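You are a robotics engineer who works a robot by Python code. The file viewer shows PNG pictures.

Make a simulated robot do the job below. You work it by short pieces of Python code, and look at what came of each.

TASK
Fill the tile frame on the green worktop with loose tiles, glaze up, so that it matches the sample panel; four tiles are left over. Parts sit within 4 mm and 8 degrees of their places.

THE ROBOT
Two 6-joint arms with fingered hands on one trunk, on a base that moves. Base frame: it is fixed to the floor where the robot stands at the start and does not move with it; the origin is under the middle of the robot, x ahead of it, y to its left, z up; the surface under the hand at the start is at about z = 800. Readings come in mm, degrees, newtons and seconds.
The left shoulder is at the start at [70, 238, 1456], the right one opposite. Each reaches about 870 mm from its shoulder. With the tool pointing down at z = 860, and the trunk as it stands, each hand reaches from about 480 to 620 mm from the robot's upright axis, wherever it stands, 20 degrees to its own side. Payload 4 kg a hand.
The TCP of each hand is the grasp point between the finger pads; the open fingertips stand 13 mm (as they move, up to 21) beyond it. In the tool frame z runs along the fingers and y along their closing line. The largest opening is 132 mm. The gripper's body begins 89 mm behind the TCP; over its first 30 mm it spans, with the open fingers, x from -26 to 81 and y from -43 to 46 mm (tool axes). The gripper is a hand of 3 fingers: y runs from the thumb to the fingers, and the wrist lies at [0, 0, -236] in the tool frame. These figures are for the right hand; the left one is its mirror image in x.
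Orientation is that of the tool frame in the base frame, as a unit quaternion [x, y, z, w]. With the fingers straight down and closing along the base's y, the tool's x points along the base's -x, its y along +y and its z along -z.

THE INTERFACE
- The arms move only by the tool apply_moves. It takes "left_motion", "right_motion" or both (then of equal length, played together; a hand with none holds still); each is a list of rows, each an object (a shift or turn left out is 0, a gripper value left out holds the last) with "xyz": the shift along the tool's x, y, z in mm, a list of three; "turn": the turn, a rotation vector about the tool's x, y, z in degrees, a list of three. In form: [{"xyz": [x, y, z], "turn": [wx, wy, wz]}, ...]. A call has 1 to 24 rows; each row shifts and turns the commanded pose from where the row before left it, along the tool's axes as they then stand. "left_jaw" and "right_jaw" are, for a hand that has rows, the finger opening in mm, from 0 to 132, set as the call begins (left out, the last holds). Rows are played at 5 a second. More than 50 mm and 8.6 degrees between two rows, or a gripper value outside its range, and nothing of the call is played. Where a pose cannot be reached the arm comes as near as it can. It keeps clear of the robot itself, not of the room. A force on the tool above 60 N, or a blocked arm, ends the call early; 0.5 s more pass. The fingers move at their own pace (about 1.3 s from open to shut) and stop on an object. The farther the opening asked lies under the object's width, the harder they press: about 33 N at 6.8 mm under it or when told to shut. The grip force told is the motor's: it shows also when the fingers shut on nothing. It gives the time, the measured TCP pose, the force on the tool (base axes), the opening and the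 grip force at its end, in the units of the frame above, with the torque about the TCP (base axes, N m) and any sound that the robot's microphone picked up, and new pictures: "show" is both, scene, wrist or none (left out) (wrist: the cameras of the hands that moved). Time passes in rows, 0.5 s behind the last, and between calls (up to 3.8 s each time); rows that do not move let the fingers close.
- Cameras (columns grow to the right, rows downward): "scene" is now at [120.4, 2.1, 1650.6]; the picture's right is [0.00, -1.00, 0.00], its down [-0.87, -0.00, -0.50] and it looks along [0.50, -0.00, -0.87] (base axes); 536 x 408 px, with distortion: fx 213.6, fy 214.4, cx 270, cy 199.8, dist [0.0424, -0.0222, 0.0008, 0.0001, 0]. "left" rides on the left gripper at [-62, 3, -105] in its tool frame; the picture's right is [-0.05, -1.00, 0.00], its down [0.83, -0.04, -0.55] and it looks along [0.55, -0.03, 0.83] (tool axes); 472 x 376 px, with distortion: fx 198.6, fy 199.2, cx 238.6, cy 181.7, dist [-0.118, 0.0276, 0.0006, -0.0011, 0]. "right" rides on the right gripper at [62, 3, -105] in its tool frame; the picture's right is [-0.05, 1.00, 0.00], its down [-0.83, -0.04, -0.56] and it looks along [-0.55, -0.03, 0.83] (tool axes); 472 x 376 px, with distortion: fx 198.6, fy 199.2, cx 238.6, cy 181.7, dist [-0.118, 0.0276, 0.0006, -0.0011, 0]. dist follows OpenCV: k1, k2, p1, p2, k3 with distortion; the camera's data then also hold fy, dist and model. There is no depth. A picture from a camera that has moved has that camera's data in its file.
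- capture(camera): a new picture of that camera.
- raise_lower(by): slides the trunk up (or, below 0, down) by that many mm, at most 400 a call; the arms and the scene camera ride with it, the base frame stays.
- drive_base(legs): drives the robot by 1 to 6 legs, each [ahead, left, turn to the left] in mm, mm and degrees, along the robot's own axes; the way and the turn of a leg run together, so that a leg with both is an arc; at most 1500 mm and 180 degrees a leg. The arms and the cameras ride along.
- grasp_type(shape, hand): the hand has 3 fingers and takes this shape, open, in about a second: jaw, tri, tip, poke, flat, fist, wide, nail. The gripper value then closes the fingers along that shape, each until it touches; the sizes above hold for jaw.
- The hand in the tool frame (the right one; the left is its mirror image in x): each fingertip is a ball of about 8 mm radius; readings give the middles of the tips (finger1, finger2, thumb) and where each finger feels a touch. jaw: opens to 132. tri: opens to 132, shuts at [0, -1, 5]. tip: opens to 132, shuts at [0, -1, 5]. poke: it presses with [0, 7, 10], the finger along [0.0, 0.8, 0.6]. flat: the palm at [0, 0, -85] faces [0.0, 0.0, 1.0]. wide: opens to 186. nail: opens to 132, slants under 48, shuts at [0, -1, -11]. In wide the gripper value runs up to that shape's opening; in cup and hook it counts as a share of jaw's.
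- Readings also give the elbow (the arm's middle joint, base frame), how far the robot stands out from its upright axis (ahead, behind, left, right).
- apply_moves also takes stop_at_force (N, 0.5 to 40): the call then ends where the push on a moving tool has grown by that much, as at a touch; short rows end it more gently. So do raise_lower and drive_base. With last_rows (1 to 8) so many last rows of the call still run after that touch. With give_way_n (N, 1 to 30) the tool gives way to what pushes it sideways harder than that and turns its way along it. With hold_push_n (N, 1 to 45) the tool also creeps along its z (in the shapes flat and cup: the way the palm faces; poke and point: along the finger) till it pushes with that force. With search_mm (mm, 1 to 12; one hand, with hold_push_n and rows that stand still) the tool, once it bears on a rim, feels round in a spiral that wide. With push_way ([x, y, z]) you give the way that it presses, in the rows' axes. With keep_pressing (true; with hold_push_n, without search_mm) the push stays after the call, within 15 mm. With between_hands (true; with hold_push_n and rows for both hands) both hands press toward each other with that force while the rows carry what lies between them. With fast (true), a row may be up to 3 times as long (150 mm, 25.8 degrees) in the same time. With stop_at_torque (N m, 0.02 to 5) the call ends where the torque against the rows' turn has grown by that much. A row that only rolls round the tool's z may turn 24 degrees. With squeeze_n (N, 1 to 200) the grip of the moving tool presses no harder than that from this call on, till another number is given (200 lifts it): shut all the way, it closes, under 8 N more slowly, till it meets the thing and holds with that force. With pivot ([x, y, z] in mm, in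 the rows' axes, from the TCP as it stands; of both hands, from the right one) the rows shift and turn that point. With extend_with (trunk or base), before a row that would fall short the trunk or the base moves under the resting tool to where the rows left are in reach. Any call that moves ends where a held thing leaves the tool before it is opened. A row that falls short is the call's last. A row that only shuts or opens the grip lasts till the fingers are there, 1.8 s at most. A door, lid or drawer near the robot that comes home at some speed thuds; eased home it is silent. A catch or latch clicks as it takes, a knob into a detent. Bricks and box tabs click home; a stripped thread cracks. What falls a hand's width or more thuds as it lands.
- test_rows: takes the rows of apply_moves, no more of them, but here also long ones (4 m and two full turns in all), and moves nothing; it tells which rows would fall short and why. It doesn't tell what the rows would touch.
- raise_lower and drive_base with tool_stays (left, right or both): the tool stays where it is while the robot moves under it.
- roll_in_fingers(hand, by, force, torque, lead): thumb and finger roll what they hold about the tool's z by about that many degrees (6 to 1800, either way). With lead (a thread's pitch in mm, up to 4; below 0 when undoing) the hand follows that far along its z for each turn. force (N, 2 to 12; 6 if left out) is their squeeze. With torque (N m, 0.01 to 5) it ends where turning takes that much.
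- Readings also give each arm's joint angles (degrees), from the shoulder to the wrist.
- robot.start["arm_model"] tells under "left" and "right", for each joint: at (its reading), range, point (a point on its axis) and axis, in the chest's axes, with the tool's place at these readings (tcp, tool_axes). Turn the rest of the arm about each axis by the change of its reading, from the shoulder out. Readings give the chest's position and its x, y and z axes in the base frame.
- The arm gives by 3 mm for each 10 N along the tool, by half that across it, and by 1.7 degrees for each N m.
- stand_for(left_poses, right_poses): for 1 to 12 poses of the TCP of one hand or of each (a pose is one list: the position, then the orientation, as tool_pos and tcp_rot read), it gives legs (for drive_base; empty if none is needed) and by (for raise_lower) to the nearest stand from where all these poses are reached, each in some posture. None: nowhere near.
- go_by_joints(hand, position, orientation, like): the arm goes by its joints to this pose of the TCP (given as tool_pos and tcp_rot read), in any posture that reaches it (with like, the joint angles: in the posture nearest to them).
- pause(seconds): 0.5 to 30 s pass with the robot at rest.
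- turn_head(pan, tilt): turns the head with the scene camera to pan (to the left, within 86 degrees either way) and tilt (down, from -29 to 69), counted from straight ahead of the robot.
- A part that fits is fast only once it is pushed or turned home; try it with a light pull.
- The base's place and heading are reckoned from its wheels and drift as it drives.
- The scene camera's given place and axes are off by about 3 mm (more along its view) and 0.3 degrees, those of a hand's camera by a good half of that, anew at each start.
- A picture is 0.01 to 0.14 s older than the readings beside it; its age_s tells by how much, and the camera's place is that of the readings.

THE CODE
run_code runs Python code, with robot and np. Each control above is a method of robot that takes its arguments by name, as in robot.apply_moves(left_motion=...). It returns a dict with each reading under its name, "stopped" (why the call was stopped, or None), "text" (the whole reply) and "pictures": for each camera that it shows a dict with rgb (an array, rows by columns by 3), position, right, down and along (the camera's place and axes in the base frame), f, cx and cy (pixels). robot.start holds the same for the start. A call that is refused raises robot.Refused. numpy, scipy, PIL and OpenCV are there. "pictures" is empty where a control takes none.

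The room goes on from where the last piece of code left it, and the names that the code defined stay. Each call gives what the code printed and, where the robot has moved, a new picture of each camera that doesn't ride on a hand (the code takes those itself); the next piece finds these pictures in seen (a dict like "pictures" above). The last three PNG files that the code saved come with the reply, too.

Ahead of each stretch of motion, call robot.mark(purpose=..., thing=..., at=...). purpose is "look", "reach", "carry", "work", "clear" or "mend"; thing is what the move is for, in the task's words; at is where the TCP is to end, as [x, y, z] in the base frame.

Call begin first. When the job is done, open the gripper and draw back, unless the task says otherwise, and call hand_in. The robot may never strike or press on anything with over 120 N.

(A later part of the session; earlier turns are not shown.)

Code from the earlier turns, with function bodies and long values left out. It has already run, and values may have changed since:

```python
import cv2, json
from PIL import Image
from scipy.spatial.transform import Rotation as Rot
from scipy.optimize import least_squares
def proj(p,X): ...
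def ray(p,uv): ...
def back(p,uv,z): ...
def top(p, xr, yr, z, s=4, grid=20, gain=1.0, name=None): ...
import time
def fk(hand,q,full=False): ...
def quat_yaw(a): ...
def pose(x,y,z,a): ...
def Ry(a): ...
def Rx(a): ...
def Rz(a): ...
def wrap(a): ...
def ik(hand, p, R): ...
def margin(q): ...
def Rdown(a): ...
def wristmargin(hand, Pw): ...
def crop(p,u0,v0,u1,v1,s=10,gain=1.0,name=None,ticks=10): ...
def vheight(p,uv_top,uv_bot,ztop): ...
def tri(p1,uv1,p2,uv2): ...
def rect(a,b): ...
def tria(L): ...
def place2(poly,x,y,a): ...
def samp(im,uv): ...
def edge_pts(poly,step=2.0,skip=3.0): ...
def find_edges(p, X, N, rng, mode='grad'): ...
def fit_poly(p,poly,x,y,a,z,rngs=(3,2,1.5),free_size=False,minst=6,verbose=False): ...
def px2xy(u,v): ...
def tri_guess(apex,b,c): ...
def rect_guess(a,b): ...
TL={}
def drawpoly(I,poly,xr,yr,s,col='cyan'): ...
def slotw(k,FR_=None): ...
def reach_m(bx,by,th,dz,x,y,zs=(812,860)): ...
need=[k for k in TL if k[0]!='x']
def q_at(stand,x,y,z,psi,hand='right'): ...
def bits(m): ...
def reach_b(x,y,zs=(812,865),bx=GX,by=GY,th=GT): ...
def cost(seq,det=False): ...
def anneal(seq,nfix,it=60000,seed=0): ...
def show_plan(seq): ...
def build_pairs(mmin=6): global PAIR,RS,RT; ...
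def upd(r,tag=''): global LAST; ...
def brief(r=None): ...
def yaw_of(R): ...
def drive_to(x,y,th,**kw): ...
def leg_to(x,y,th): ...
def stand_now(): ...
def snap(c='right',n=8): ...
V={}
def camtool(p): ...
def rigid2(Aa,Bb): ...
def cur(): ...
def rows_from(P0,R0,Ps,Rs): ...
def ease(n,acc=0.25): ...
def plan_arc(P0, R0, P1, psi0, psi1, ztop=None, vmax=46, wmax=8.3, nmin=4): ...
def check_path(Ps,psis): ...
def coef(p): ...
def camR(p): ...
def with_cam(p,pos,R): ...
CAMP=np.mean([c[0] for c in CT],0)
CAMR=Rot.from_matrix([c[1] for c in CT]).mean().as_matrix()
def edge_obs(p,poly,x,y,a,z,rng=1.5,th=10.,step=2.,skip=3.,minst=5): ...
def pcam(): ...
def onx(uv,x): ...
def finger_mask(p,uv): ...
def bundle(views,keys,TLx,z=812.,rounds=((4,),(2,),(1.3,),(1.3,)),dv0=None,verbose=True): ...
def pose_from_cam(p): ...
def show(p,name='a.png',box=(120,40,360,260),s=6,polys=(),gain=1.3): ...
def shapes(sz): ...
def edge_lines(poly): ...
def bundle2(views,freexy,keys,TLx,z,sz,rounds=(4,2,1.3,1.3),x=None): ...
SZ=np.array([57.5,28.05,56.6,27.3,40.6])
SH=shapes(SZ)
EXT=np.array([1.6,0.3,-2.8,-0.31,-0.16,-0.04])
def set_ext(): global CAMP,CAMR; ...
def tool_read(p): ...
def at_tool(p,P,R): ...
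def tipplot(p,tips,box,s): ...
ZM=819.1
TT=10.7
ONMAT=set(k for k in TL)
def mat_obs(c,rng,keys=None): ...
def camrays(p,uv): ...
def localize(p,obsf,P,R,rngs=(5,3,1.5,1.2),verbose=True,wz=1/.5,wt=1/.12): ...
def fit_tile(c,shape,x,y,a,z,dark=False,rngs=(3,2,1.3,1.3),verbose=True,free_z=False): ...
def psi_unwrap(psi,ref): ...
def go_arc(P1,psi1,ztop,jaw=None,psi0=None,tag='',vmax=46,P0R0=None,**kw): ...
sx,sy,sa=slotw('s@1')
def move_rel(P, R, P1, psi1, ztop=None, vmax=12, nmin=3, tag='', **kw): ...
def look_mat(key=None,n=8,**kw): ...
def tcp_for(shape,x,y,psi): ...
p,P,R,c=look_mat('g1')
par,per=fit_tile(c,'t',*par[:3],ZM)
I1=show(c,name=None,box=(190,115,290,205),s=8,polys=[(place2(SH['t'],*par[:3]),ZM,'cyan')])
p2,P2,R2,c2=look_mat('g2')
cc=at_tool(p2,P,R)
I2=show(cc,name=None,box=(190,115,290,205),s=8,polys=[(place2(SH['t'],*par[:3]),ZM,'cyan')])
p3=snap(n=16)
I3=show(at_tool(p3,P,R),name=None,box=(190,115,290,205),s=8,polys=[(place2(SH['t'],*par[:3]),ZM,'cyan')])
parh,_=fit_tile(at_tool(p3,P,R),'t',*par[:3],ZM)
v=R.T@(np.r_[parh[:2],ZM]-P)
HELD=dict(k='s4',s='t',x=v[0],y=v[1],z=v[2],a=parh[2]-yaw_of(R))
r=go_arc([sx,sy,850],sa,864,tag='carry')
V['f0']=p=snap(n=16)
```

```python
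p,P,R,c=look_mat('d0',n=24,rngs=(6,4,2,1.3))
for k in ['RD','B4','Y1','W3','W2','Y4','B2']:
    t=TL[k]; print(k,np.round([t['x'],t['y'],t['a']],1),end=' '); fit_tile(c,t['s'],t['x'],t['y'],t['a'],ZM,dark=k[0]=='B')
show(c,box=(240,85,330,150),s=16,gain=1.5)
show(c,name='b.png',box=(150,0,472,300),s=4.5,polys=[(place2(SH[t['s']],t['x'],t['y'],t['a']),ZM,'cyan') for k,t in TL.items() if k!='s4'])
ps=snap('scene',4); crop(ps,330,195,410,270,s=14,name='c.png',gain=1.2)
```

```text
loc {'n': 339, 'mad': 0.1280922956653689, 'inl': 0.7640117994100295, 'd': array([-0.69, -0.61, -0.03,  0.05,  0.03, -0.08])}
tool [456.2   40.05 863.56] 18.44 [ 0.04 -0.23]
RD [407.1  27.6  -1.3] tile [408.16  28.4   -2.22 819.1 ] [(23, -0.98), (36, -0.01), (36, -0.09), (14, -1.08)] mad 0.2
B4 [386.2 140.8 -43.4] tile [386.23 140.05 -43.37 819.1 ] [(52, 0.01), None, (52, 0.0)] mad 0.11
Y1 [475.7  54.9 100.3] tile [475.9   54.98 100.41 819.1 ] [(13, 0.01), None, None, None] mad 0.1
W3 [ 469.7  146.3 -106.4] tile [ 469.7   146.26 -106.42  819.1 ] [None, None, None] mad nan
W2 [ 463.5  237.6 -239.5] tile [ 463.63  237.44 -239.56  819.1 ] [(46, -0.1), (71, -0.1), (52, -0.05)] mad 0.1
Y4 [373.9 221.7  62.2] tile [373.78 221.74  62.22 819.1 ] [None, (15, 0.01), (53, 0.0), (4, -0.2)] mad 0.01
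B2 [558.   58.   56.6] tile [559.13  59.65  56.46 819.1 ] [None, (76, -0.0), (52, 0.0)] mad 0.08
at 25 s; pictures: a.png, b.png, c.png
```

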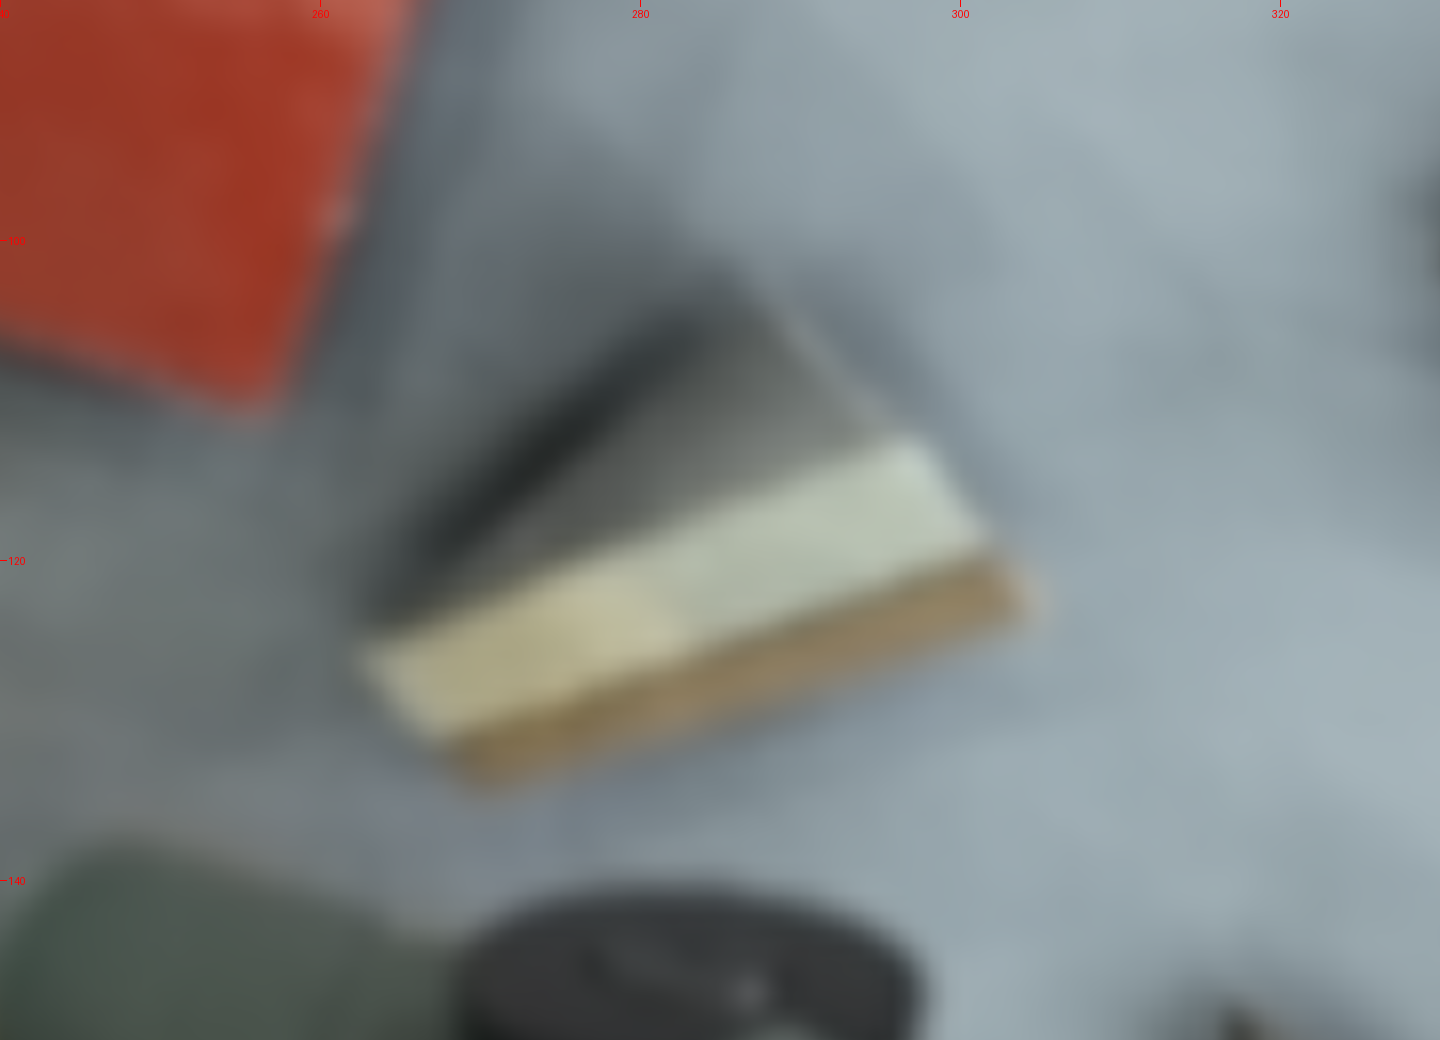

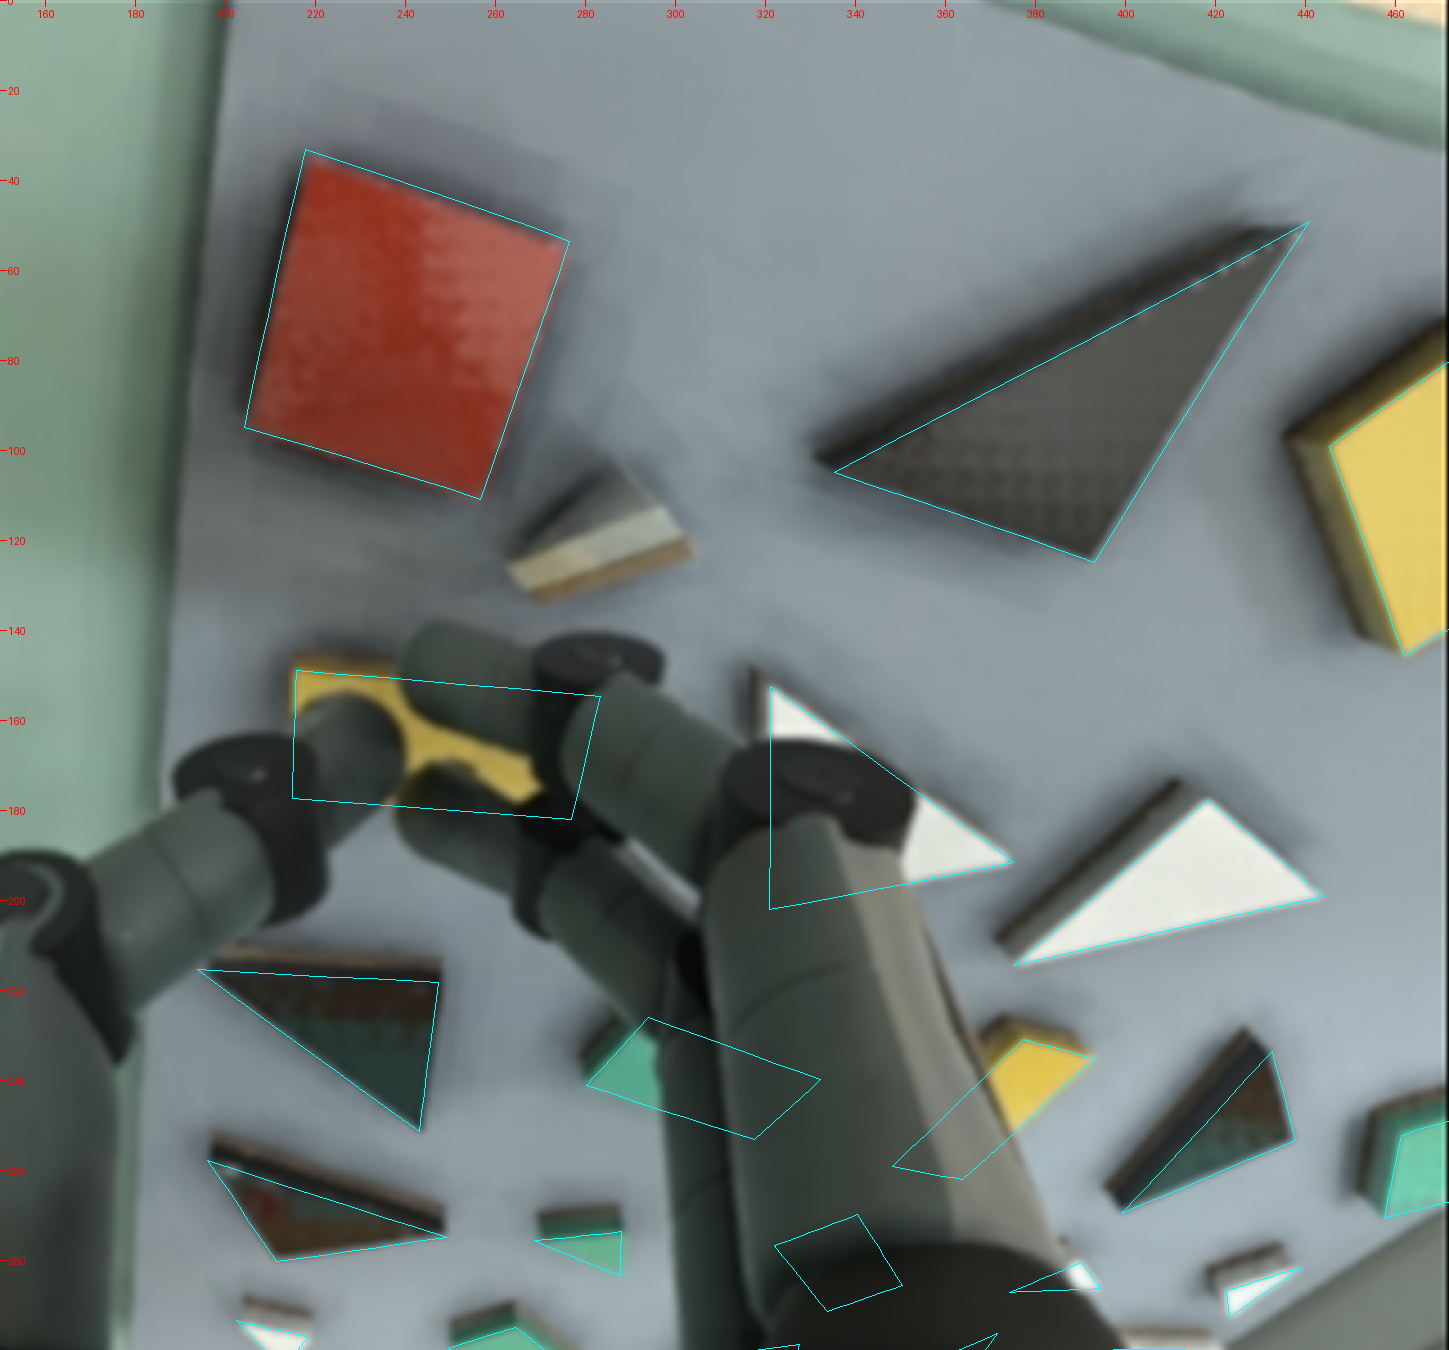

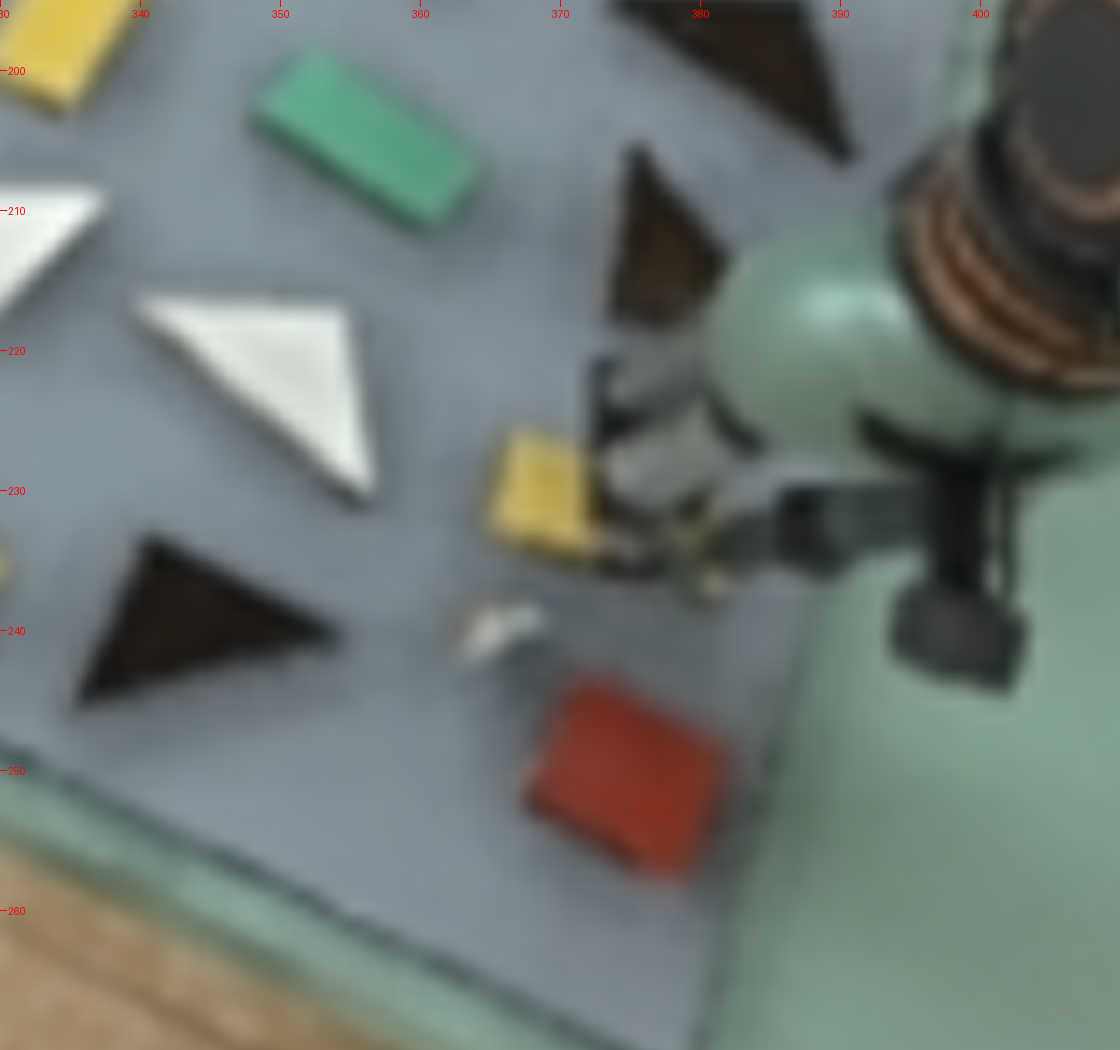

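```python
ZMAT=ZM-TT; L=SZ[3]
def stand_pts(q):
    o=np.array([q[0],q[1],ZMAT]); a=np.radians(q[2]); e=np.array([np.cos(a),np.sin(a),0]); n=np.array([-e[1],e[0],0])*SG
    return np.array([o,o+L*e,o+[0,0,L],o+L*e+TT*n,o+[0,0,L]+TT*n]),e,n
obs=np.array([(286,101.5),(261.7,126),(297.3,111.6),(269.8,135),(305.5,123)])
for SG in (1,-1):
    s=least_squares(lambda q:(proj(c,stand_pts(q)[0])-obs).ravel(),[430,80,-40]); print(SG,s.x.round(1),s.fun.round(1))
SG=1; s=least_squares(lambda q:(proj(c,stand_pts(q)[0])-obs).ravel(),[430,80,-40]); pts,e_,n_=stand_pts(s.x); print(pts.round(1),e_,n_)
o=pts[0,:2]+TT*n_[:2]; fall=np.array([o,o+L*e_[:2],o+L*n_[:2]])
I=top(c,(340,560),(-20,200),ZM,s=5,grid=20)
drawpoly(I,pts[[0,1,3],:2].tolist()+[list(o)],(340,560),(-20,200),5,'red'); drawpoly(I,fall,(340,560),(-20,200),5,'yellow')
for k,t in TL.items(): drawpoly(I,place2(SH[t['s']],t['x'],t['y'],t['a']),(340,560),(-20,200),5)
I.save('a.png')
```

```text
1 [417.1  70.6 -29.8] [ 1.5  1.2  0.2 -0.3 -1.3 -0.1  0.3 -0.6 -0.5 -0.4]
-1 [420.6  77.5 -22. ] [  7.7   7.9   9.6   8.5   5.8   7.5  -7.9  -8.  -13.2 -13.6]
[[417.1  70.6 808.4]
 [440.8  57.  808.4]
 [417.1  70.6 835.7]
 [446.1  66.3 808.4]
 [422.4  79.8 835.7]] [ 0.86765046 -0.49717471  0.        ] [0.49717471 0.86765046 0.        ]
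at 25 s; pictures: a.png
```

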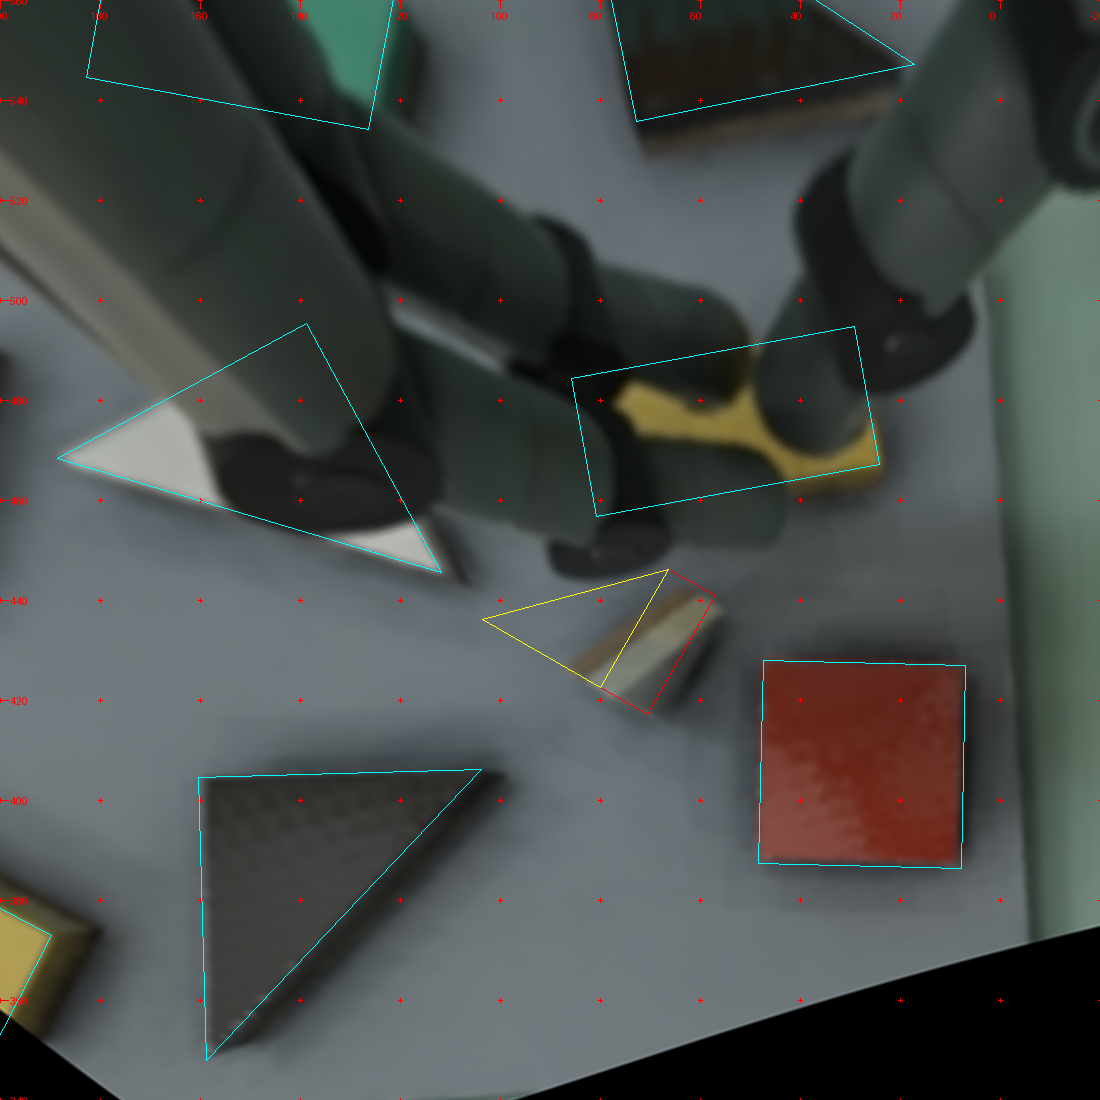

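```python
def jdotv(Ps,psis,st,dt=0.2):
    Q=np.array([q_at(st,*P,a) for P,a in zip(Ps,psis)]); out=[]
    for q0,q1,a in zip(Q,Q[1:],psis):
        qm=(q0+q1)/2; d=(q1-q0)/2; f=lambda q:fk('right',q)[0]+5*fk('right',q)[1][:,2]
        acc=(f(qm+d)+f(qm-d)-2*f(qm))/(dt/2)**2; out.append(fk('right',qm)[1].T@acc)
    return np.array(out)
P0=np.array([462.6,334,827.9]); Ps,Rs,psis=plan_arc(P0,Rdown(-20),np.array([sx,sy,850]),-20,63,864)
Jv=jdotv(np.vstack([P0,Ps]),np.r_[-20,psis],stand_now()); print(np.c_[Ps[:,1],Jv,np.cumsum(Jv*.2,0)].round(0))
```

```text
[[ 334.    1.   -3.   -1.    0.   -1.   -0.]
 [ 323.   30.  -38.  -24.    6.   -8.   -5.]
 [ 281.  173.  -63. -140.   41.  -21.  -33.]
 [ 237.  142.   39. -132.   69.  -13.  -59.]
 [ 192.  114.   86. -132.   92.    4.  -86.]
 [ 148.   90.  114. -137.  110.   27. -113.]
 [ 103.   65.  132. -145.  123.   53. -142.]
 [  59.   35.  143. -155.  130.   82. -173.]
 [  14.   -7.  142. -166.  129.  111. -206.]
 [ -31.  -59.  123. -177.  117.  135. -242.]
 [ -75. -115.   79. -188.   94.  151. -279.]
 [-120. -162.    7. -195.   61.  152. -318.]
 [-164. -179.  -87. -198.   26.  135. -358.]
 [-209. -138. -176. -193.   -2.  100. -396.]
 [-253.  -33. -172. -170.   -9.   66. -430.]
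 [-289.   29.   54.  -39.   -3.   76. -438.]
 [-294.   -8.   22.   11.   -4.   81. -436.]]
at 25 s; pictures: none, as the robot has not moved
```

```python
for k,dark in (('RD',0),('B4',1),('B2',1)):
    t=TL[k]; par,_=fit_tile(c,t['s'],t['x'],t['y'],t['a'],ZM,dark=dark,verbose=False); t.update(x=par[0],y=par[1],a=par[2])
st=stand_now()
for j in ['Y@0','Y@1','Y@2','Y@3']:
    s=slotw(j); print(j,np.round(s),[ (None if q_at(st,s[0],s[1],840,s[2]+f) is None else q_at(st,s[0],s[1],840,s[2]+f).round()) for f in (0,180)])
print(q_at(st,476,55,830,100.4).round(),q_at(st,476,55,830,-79.6).round())
robot.mark(purpose='reach',thing='yellow strip tile',at=[476,55,822])
r=upd(robot.grasp_type(shape='nail',hand='right'),'nail'); brief()
p=snap(); V['n0']=p; crop(p,0,0,472,376,s=3,name='a.png',ticks=20,gain=1.3)
```

```text
Y@0 [ 538. -303.   18.] [array([  13.,   53.,    0.,   27.,   59.,  -65., -128.]), array([ 13.,  53.,   0.,  27.,  59., -65.,  52.])]
Y@1 [ 470. -243.  108.] [array([-23.,  61.,   0.,  69.,  71., -58., 172.]), array([-23.,  61.,   0.,  69.,  71., -58.,  -8.])]
Y@2 [ 411. -311. -162.] [array([-47.,  72.,   0.,  71.,  93., -41.,  75.]), array([ -47.,   72.,    0.,   71.,   93.,  -41., -105.])]
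Y@3 [ 479. -371.  -72.] [array([ -5.,  59.,   0.,  31.,  77., -61., -43.]), array([ -5.,  59.,   0.,  31.,  77., -61., 137.])]
[   4.   23.    0.   82.   23.  -86. -162.] [  4.  23.   0.  82.  23. -86.  18.]
t=26.1 stop=None pos=[456.8, 39.7, 863.2] yaw=18.30 zax=[ 0.13 -0.09] F=[1.3, -0.2, 0.3] w=131.4 gf=0.0 tips=[[11.6, 70.0, 6.9], [-11.9, 66.5, 8.1], [0.0, -70.2, 5.8]] q=[-2.8, 28.9, 0.0, 93.9, 28.8, -90.5, -74.7] chest=[-95.1, 166.1, 1404.9]
at 26 s; pictures: scene, a.png
```

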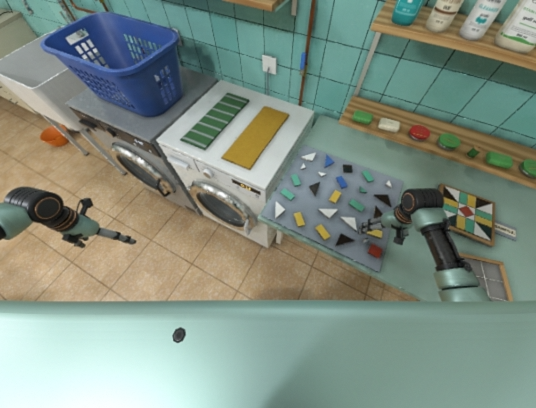

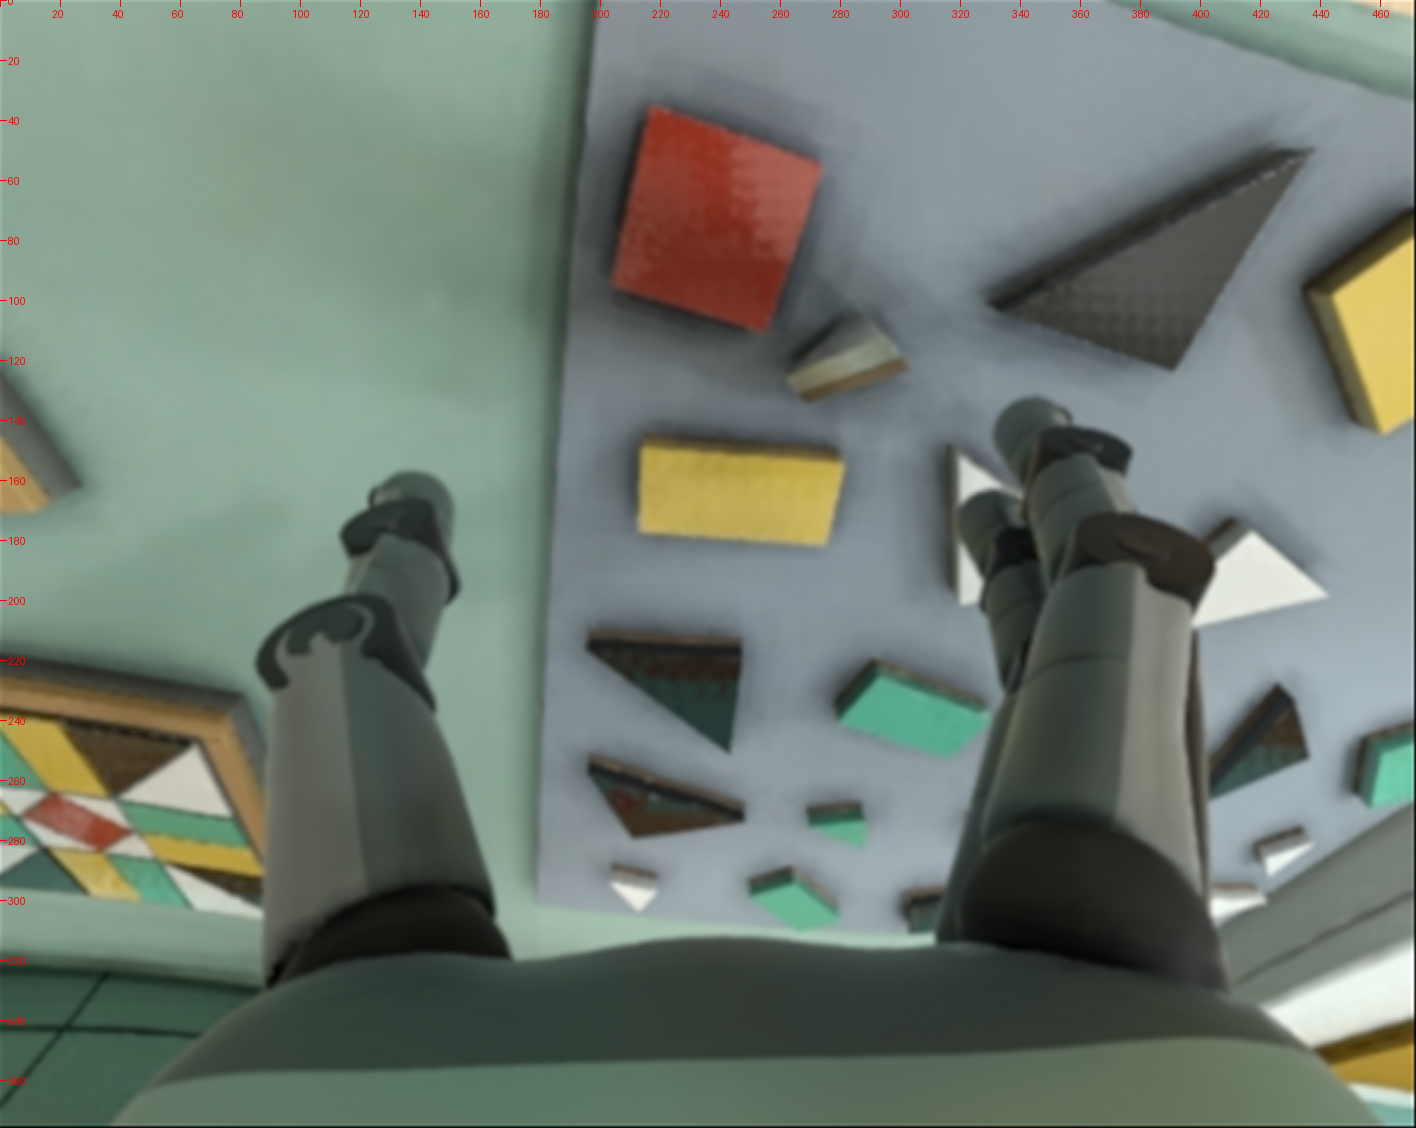

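```python
robot.mark(purpose='look',thing='fingertips in the nail shape',at=[457,40,863])
r=upd(robot.apply_moves(right_motion=[{'xyz':[0,0,0]}],right_jaw=38),'nail38'); brief()
p=snap(); V['n1']=p; crop(p,90,100,400,320,s=5,name='a.png',ticks=20,gain=1.4)
```

```text
t=29.3 stop=None pos=[456.8, 39.6, 862.9] yaw=18.30 zax=[ 0.13 -0.09] F=[-0.1, -0.1, -0.5] w=38.8 gf=0.1 tips=[[12.8, 26.8, -10.6], [-11.5, 27.0, -11.0], [0.7, -27.8, -12.1]] q=[-2.9, 28.9, 0.0, 93.9, 28.8, -90.5, -74.8] chest=[-95.1, 166.1, 1404.9]
at 29 s; pictures: scene, a.png
```

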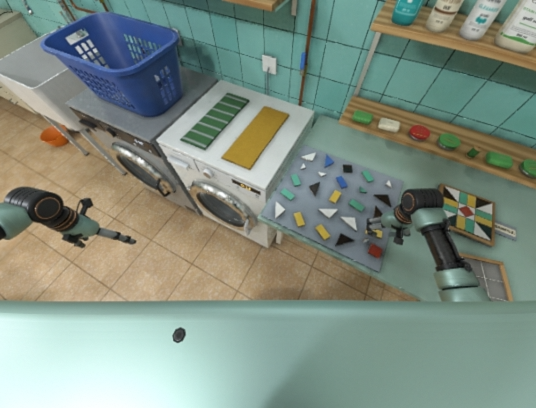

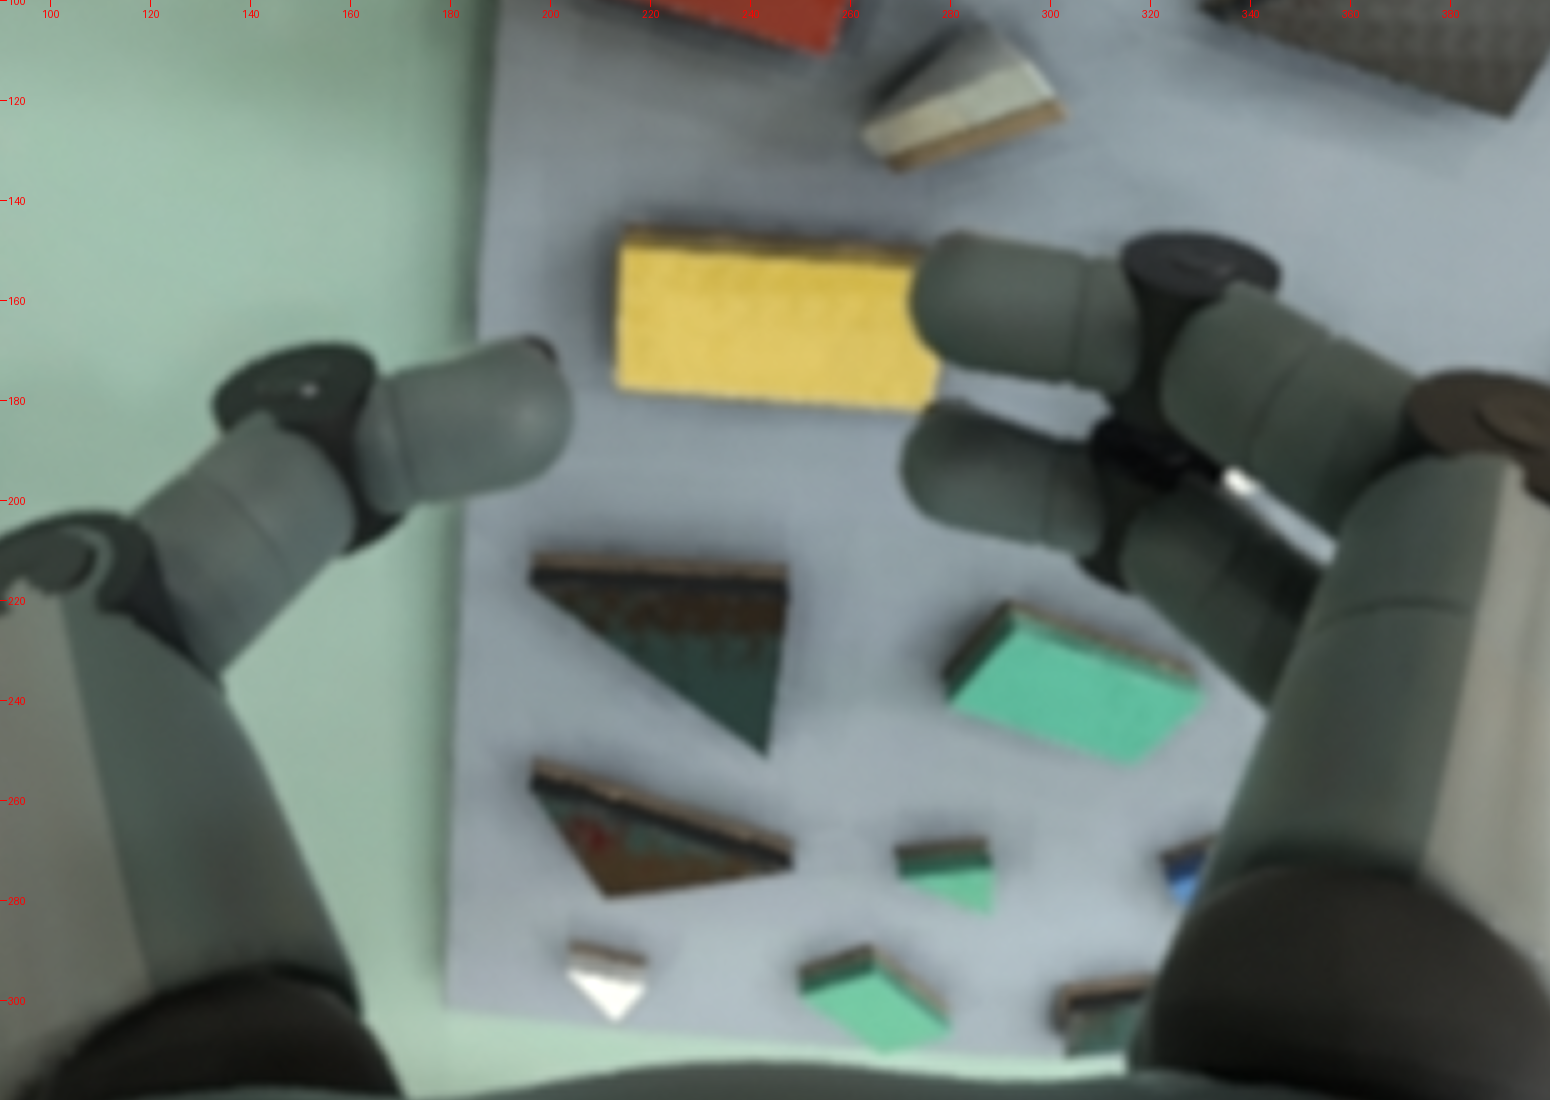

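```python
print([onx(u,21) for u in [(330,152),(392,182)]],[onx(u,9.5) for u in [(148,177),(100,212)]], onx((199,169),3),onx((199,169),4.5))
def seg_dist(Pq,poly):
    a=poly; b=np.roll(poly,-1,0); d=b-a; t=np.clip(((Pq[:,None]-a)*d).sum(-1)/(d*d).sum(-1),0,1); D=np.linalg.norm(Pq[:,None]-a-t[...,None]*d,axis=-1).min(1)
    cr=d[:,0]*(Pq[:,None,1]-a[:,1])-d[:,1]*(Pq[:,None,0]-a[:,0]); return np.where((cr>0).all(1)|(cr<0).all(1),0,D)
def hand_spheres(shape,w):
    # centres in tool x,y, height over the mat, radius
    out=[]
    for x,sg,r,h in ((12,1,8,8.5),(-12,1,8,8.5),(0,-1,8.6,9.5)):
        sl=np.radians(62 if shape=='nail' else 44-0.5*w)
        for s in np.linspace(0,24,7): out.append((x,sg*(w/2+8+s*np.sin(sl)),h+s*np.cos(sl),r+(2.2 if s>18 else 0.3*(s>0))))
    return np.array(out)
def clearance(shape,w,x,y,psi,others):
    Hs=hand_spheres(shape,w); XY=np.array([x,y])+Hs[:,:2]@Rdown(psi)[:2,:2].T; best=(99,None)
    for k,poly in others.items():
        d=np.hypot(seg_dist(XY,poly),np.maximum(Hs[:,2]-TT,0))-Hs[:,3]
        if d.min()<best[0]: best=(round(float(d.min()),1),k)
    return best
def mat_polys(skip): 
    o={k:place2(SH[TL[k]['s']],TL[k]['x'],TL[k]['y'],TL[k]['a']) for k in ONMAT if k!=skip}
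    return o
for k in need:
    if k=='s4': continue
    t=TL[k]; w={'R':38,'T':40,'t':20,'Q':48}[t['s']]; o=mat_polys(k); o['s4']=np.vstack([pts[[0,1,3],:2],pts[0,:2]+TT*n_[:2]])
    print(k,[(f,clearance('nail',w,*tcp_for(t['s'],t['x'],t['y'],t['a']+f),t['a']+f,o)) for f in {'R':(0,180),'Q':(0,90,180,270)}.get(t['s'],(0,))])
```

```text
[array([ 21. ,  45.8, -22.9]), array([ 21. ,  60.1, -49.9])] [array([  9.5, -47.9, -19.2]), array([  9.5, -60. , -46.5])] [  3.  -23.6  -2.1] [  4.5 -22.9  -4.7]
W1 [(0, (24.6, 's2'))]
W2 [(0, (8.0, 'Y2'))]
W3 [(0, (6.4, 'G2'))]
W4 [(0, (3.0, 'Y3'))]
B1 [(0, (3.2, 'B2'))]
B2 [(0, (14.4, 'B1'))]
B3 [(0, (6.3, 'G3'))]
B4 [(0, (21.9, 'W3'))]
s1 [(0, (14.4, 'G1'))]
s2 [(0, (25.0, 's3'))]
s3 [(0, (0.5, 'xB'))]
G1 [(0, (15.8, 'xQ')), (180, (26.8, 'xQ'))]
G2 [(0, (4.6, 'W3')), (180, (11.7, 'W3'))]
G3 [(0, (13.8, 'G4')), (180, (24.0, 'G4'))]
G4 [(0, (1.7, 'G3')), (180, (2.6, 'G3'))]
Y1 [(0, (-8.3, 's4')), (180, (-2.1, 'RD'))]
Y2 [(0, (5.5, 'G2')), (180, (5.6, 'G2'))]
Y3 [(0, (25.3, 'W4')), (180, (28.0, 'Y4'))]
Y4 [(0, (25.3, 'W2')), (180, (14.6, 'W2'))]
RD [(0, (-6.7, 's4')), (90, (0.8, 'Y1')), (180, (-0.3, 's4')), (270, (-1.1, 'Y1'))]
at 29 s; pictures: none, as the robot has not moved
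```

```python
def finger_mask(p,uv):
    if 'tips' not in p: return np.zeros(len(uv),bool)
    if p.get('fmv')!=3:
        pc=pcam(); M=np.zeros((376,472),np.uint8); M[308:]=1
        for tp in p['tips']:
            sg=np.sign(tp[1]) if abs(tp[1])>0 else 1; ay=abs(tp[1]); x=round(tp[0]/12)*12
            if tp[2]<-4: ch=[(tp,8.2),(np.array([x,sg*(ay+12),-16.5]),8.6),(np.array([x,sg*(ay+20),-21]),11.5),(np.array([x,sg*(0.55*ay+45),-48]),13),(np.array([x,sg*30,-88]),14.5)]
            else: ch=[(tp,8.2),(np.array([x,sg*(0.8*ay+10),-5-0.05*ay]),8.8),(np.array([x,sg*(0.6*ay+21),-14.-0.08*ay]),11.5),(np.array([x,sg*(0.2*ay+43),-41.-0.08*ay]),13),(np.array([x,sg*30,-88]),14.5)]
            for (a,ra),(b,rb) in zip(ch,ch[1:]):
                for s in np.linspace(0,1,14):
                    c=a+(b-a)*s; rr=ra+(rb-ra)*s; u=proj(pc,c); dd=np.linalg.norm(c-CAMP)
                    if u[0]>-500: cv2.circle(M,(int(round(u[0])),int(round(u[1]))),int(np.ceil(rr/dd*205+2.)),1,-1)
        p['fm']=M>0; p['fmv']=3
    u=np.clip(np.round(uv).astype(int),0,[471,375]); return p['fm'][u[:,1],u[:,0]]
k='G2'; t=TL[k]; psi=t['a']-180; P1=np.r_[tcp_for('R',t['x'],t['y'],psi),832]
robot.mark(purpose='reach',thing='green strip tile',at=[float(P1[0]),float(P1[1]),807])
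r=go_arc(P1,psi,866,tag='hover')
p,P,R,c=look_mat('h6'); par,per=fit_tile(c,'R',t['x'],t['y'],t['a'],ZM)
show(c,box=(60,20,420,320),s=4,polys=[(place2(SH['R'],*par[:3]),ZM,'cyan')])
```

```text
rows 17 turn -119 margins (array([ 64.,  35.,  99.,  50., 136.,  22.,  97.]), np.float64(7.8))
t=33.1 stop=None pos=[553.5, 152.1, 833.5] yaw=-100.46 zax=[0. 0.] F=[0.8, 0.3, 0.5] w=38.5 gf=0.1 tips=[[12.8, 26.8, -10.6], [-11.5, 27.0, -11.0], [0.7, -27.8, -12.1]] q=[26.4, 12.7, 0.0, 55.7, 11.5, -82.7, 35.1] chest=[-94.7, 166.6, 1404.9]
loc {'n': 402, 'mad': 0.19876405840113265, 'inl': 0.7288557213930348, 'd': array([-0.17,  0.3 , -0.55,  0.1 , -0.12, -0.03])}
tool [551.9 151.9 833.1] -100.49 [0.16 0.02]
tile [553.16 151.66  79.   819.1 ] [(53, 0.01), (24, 0.21), (53, 0.0), (24, 0.29)] mad 0.11
at 33 s; pictures: scene, a.png
```

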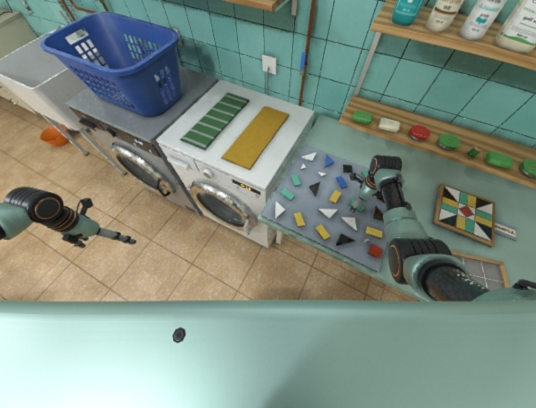

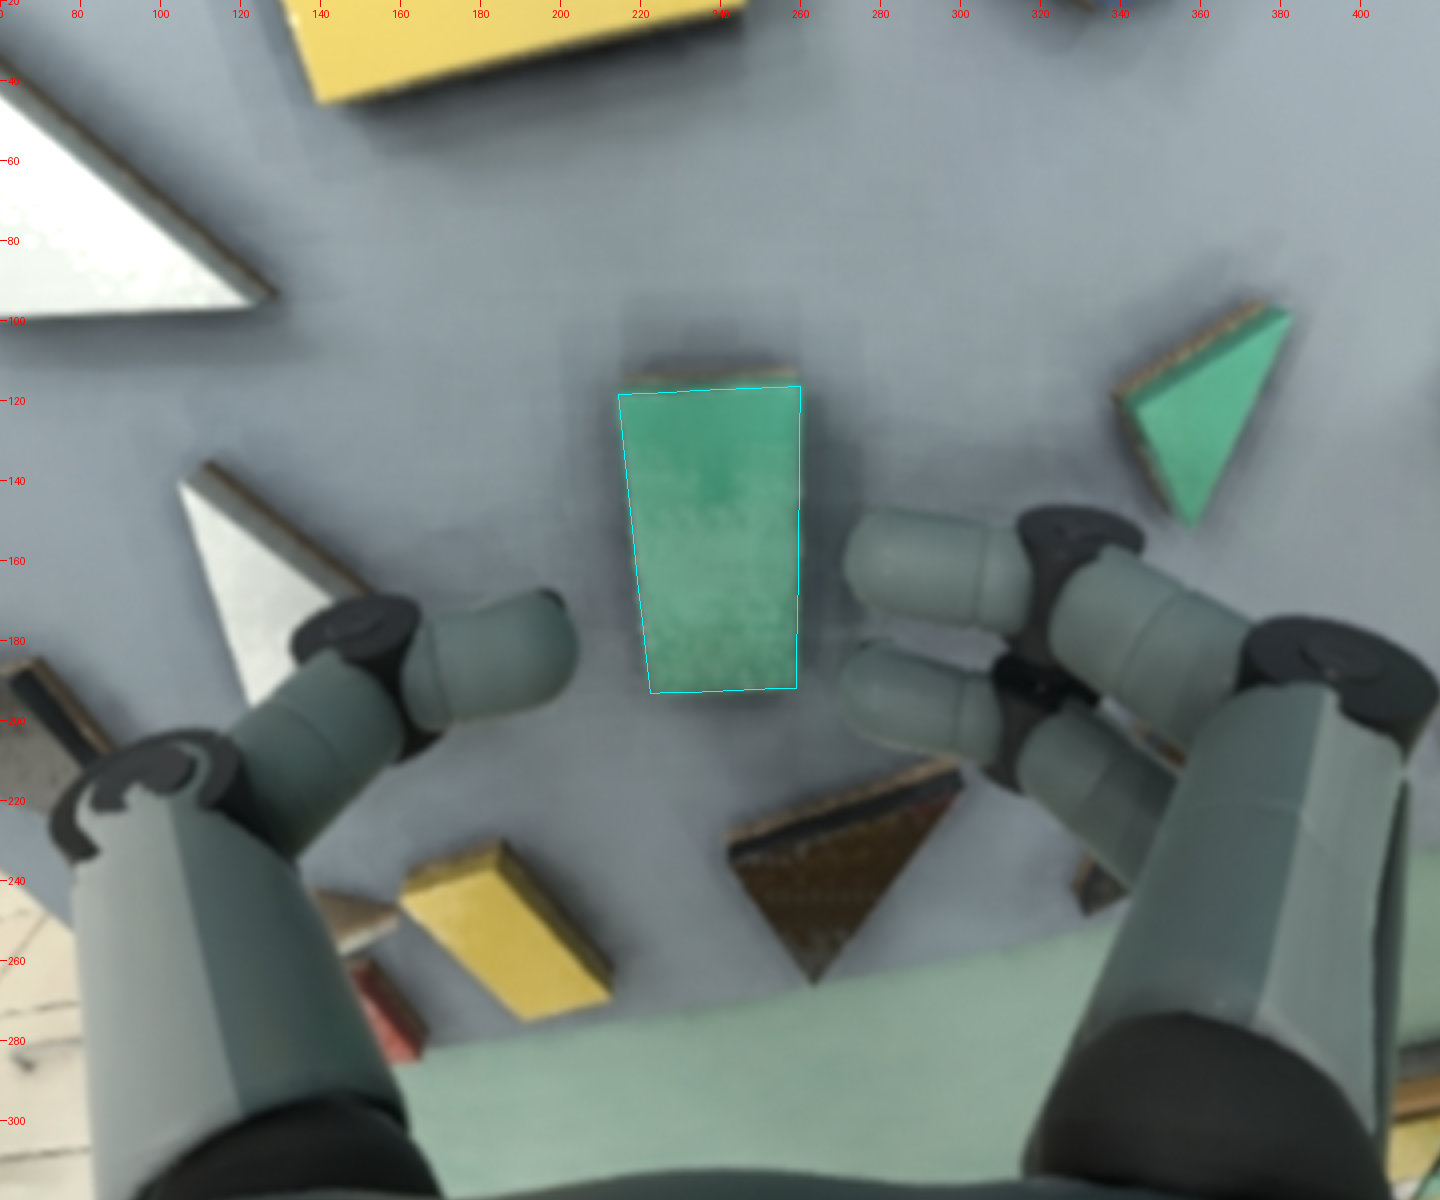

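```python
def bundle3(views,poses,sig,keys,rounds=(2,1.3,1.3),wext=(1.5,1.5,.01,.3,.3,.3),apply=True):
    # poses: start (P,R) in map axes; sig[i]: (reading P,R, stand id)
    global EXT,SZ,SH,ZM
    nv,nt=len(views),len(keys); i1=6*nv; i2=i1+3*nt; sids=sorted({s for _,_,s in sig}); i3=i2+12
    x=np.r_[np.zeros(i1),np.ravel([[TL[k]['x'],TL[k]['y'],TL[k]['a']] for k in keys]),SZ,ZM,np.zeros(6),np.zeros(3*len(sids))]
    def tp(i,x): d=x[6*i:6*i+6]; return poses[i][0]+d[:3],Rot.from_rotvec(d[3:],degrees=True).as_matrix()@poses[i][1]
    def camp(i,x):
        P,R=tp(i,x); e=x[i2+6:i3]; return P+R@(CAMP+e[:3]),R@Rot.from_rotvec(e[3:],degrees=True).as_matrix()@CAMR
    for p in views: finger_mask(p,np.zeros((1,2)))
    for rng in rounds:
        O=[]; Sx=shapes(x[i2:i2+5])
        for i in range(nv):
            c=with_cam(views[i],*camp(i,x)); L=[]
            for j,k in enumerate(keys):
                if k in views[i].get('gone',()): continue
                o=edge_obs(c,Sx[TL[k]['s']],*x[i1+3*j:i1+3*j+3],x[i2+5],rng=rng,th=TT,step=3.)
                if k[0]=='B' or k=='xQ': o={a:b[o['side']<0.4] for a,b in o.items()}
                if len(o['k']): L.append((j,o))
            off={'R':0,'T':4,'t':7,'Q':10}
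            O.append(dict(d=camrays(views[i],np.vstack([o['uv'] for j,o in L])),j=np.concatenate([np.full(len(o['k']),j) for j,o in L]),e=np.concatenate([o['ids']+off[TL[keys[j]]['s']] for j,o in L]),k=np.concatenate([o['k'] for j,o in L])))
        x0=x.copy()
        def res(x,split=False):
            out=[];pr=[]; Tt=x[i1:i2].reshape(-1,3); Sx=shapes(x[i2:i2+5]); EL=[edge_lines(Sx[s]) for s in 'RTtQ']; Nn=np.vstack([e[0] for e in EL]); Dd=np.concatenate([e[1] for e in EL])
            for i,o in enumerate(O):
                pos,Rc=camp(i,x); D=o['d']@Rc.T
                E=pos[:2]+D[:,:2]*((x[i2+5]-pos[2])/D[:,2])[:,None]-Tt[o['j'],:2]; a=np.radians(Tt[o['j'],2]); c,s=np.cos(a),np.sin(a)
                r=((np.stack([c*E[:,0]+s*E[:,1],-s*E[:,0]+c*E[:,1]],1)*Nn[o['e']]).sum(1)-Dd[o['e']])*o['k']
                out.append(r if split else np.sign(r)*np.sqrt(np.log1p((r/.25)**2))*0.8)
                P,R=tp(i,x); Pr,Rr,sid=sig[i]; so=x[i3+3*sids.index(sid):][:3]; Rs=Rz(np.radians(so[2])); c0=np.array([470,100,0])
                pr.append(np.r_[(P-(Rs@(Pr-c0)+c0+[so[0],so[1],0]))/.45,Rot.from_matrix(R@(Rs@Rr).T).as_rotvec(degrees=True)/.08])
            if split: return out,pr
            return np.concatenate(out+pr+[0.05*(x-x0)[i1:i2+6],x[i2+6:i3]/np.array(wext),x[i3:]*.05])
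        x=least_squares(res,x,max_nfev=12).x
    out,pr=res(x,True); print('sizes',x[i2:i2+5].round(2),'z',x[i2+5].round(2),'ext',x[i2+6:i3].round(2),'stands',x[i3:].round(2))
    for i in range(nv): print(i,len(out[i]),'mad',np.median(abs(out[i])).round(3),(pr[i]*[.45,.45,.45,.08,.08,.08]).round(2))
    if apply:
        for j,k in enumerate(keys): TL[k].update(x=x[i1+3*j],y=x[i1+3*j+1],a=x[i1+3*j+2],fit=True)
        SZ=x[i2:i2+5].copy(); SH=shapes(SZ); ZM=x[i2+5]; EXT=EXT+x[i2+6:i3]; set_ext()
    return x
V['n0']['tips']=np.array([[11.6,72,6.],[-11.9,70,7],[0,-72,5]])
names=['m0','m1','h0','h2','h3','h5','d0','n0','n1','h6']; vs=[V[k] for k in names]; sig=[(*tool_read(V[k]),0 if k=='m0' else 1) for k in names]
poses=[localize(V[k],mat_obs,*s[:2],verbose=False)[:2] for k,s in zip(names,sig)]
t0=time.time(); x=bundle3(vs,poses,sig,[k for k in TL if k!='s4'],rounds=(3,2,1.3,1.3)); print(time.time()-t0,EXT)
```

```text
sizes [57.51 28.   56.35 27.11 39.63] z 818.88 ext [ 0.02 -0.08 -0.   -0.01  0.   -0.12] stands [-0.51 -0.92 -0.32  0.09  0.1  -0.28]
0 423 mad 0.098 [-0.   -0.    0.31  0.01 -0.02 -0.  ]
1 443 mad 0.101 [ 0.23 -0.16  0.28  0.06 -0.01 -0.04]
2 372 mad 0.099 [-0.02 -0.53 -0.34  0.04 -0.01  0.05]
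3 321 mad 0.099 [-0.19  0.8   0.31  0.    0.   -0.  ]
4 354 mad 0.097 [ 0.07 -0.59  0.23  0.04 -0.01  0.04]
5 321 mad 0.097 [-0.08 -0.27  0.32 -0.03  0.03  0.06]
6 319 mad 0.092 [-0.11 -0.82 -0.23  0.03 -0.02 -0.03]
7 389 mad 0.099 [ 0.01  0.84 -0.02 -0.05 -0.04 -0.01]
8 360 mad 0.096 [-0.1   0.65 -0.05 -0.04 -0.05 -0.01]
9 319 mad 0.107 [ 0.2   0.08 -0.8   0.12 -0.02 -0.05]
27.427386045455933 [ 1.61746504  0.22280794 -2.80000334 -0.31943867 -0.15518017 -0.15837814]
at 33 s; pictures: none, as the robot has not moved
```

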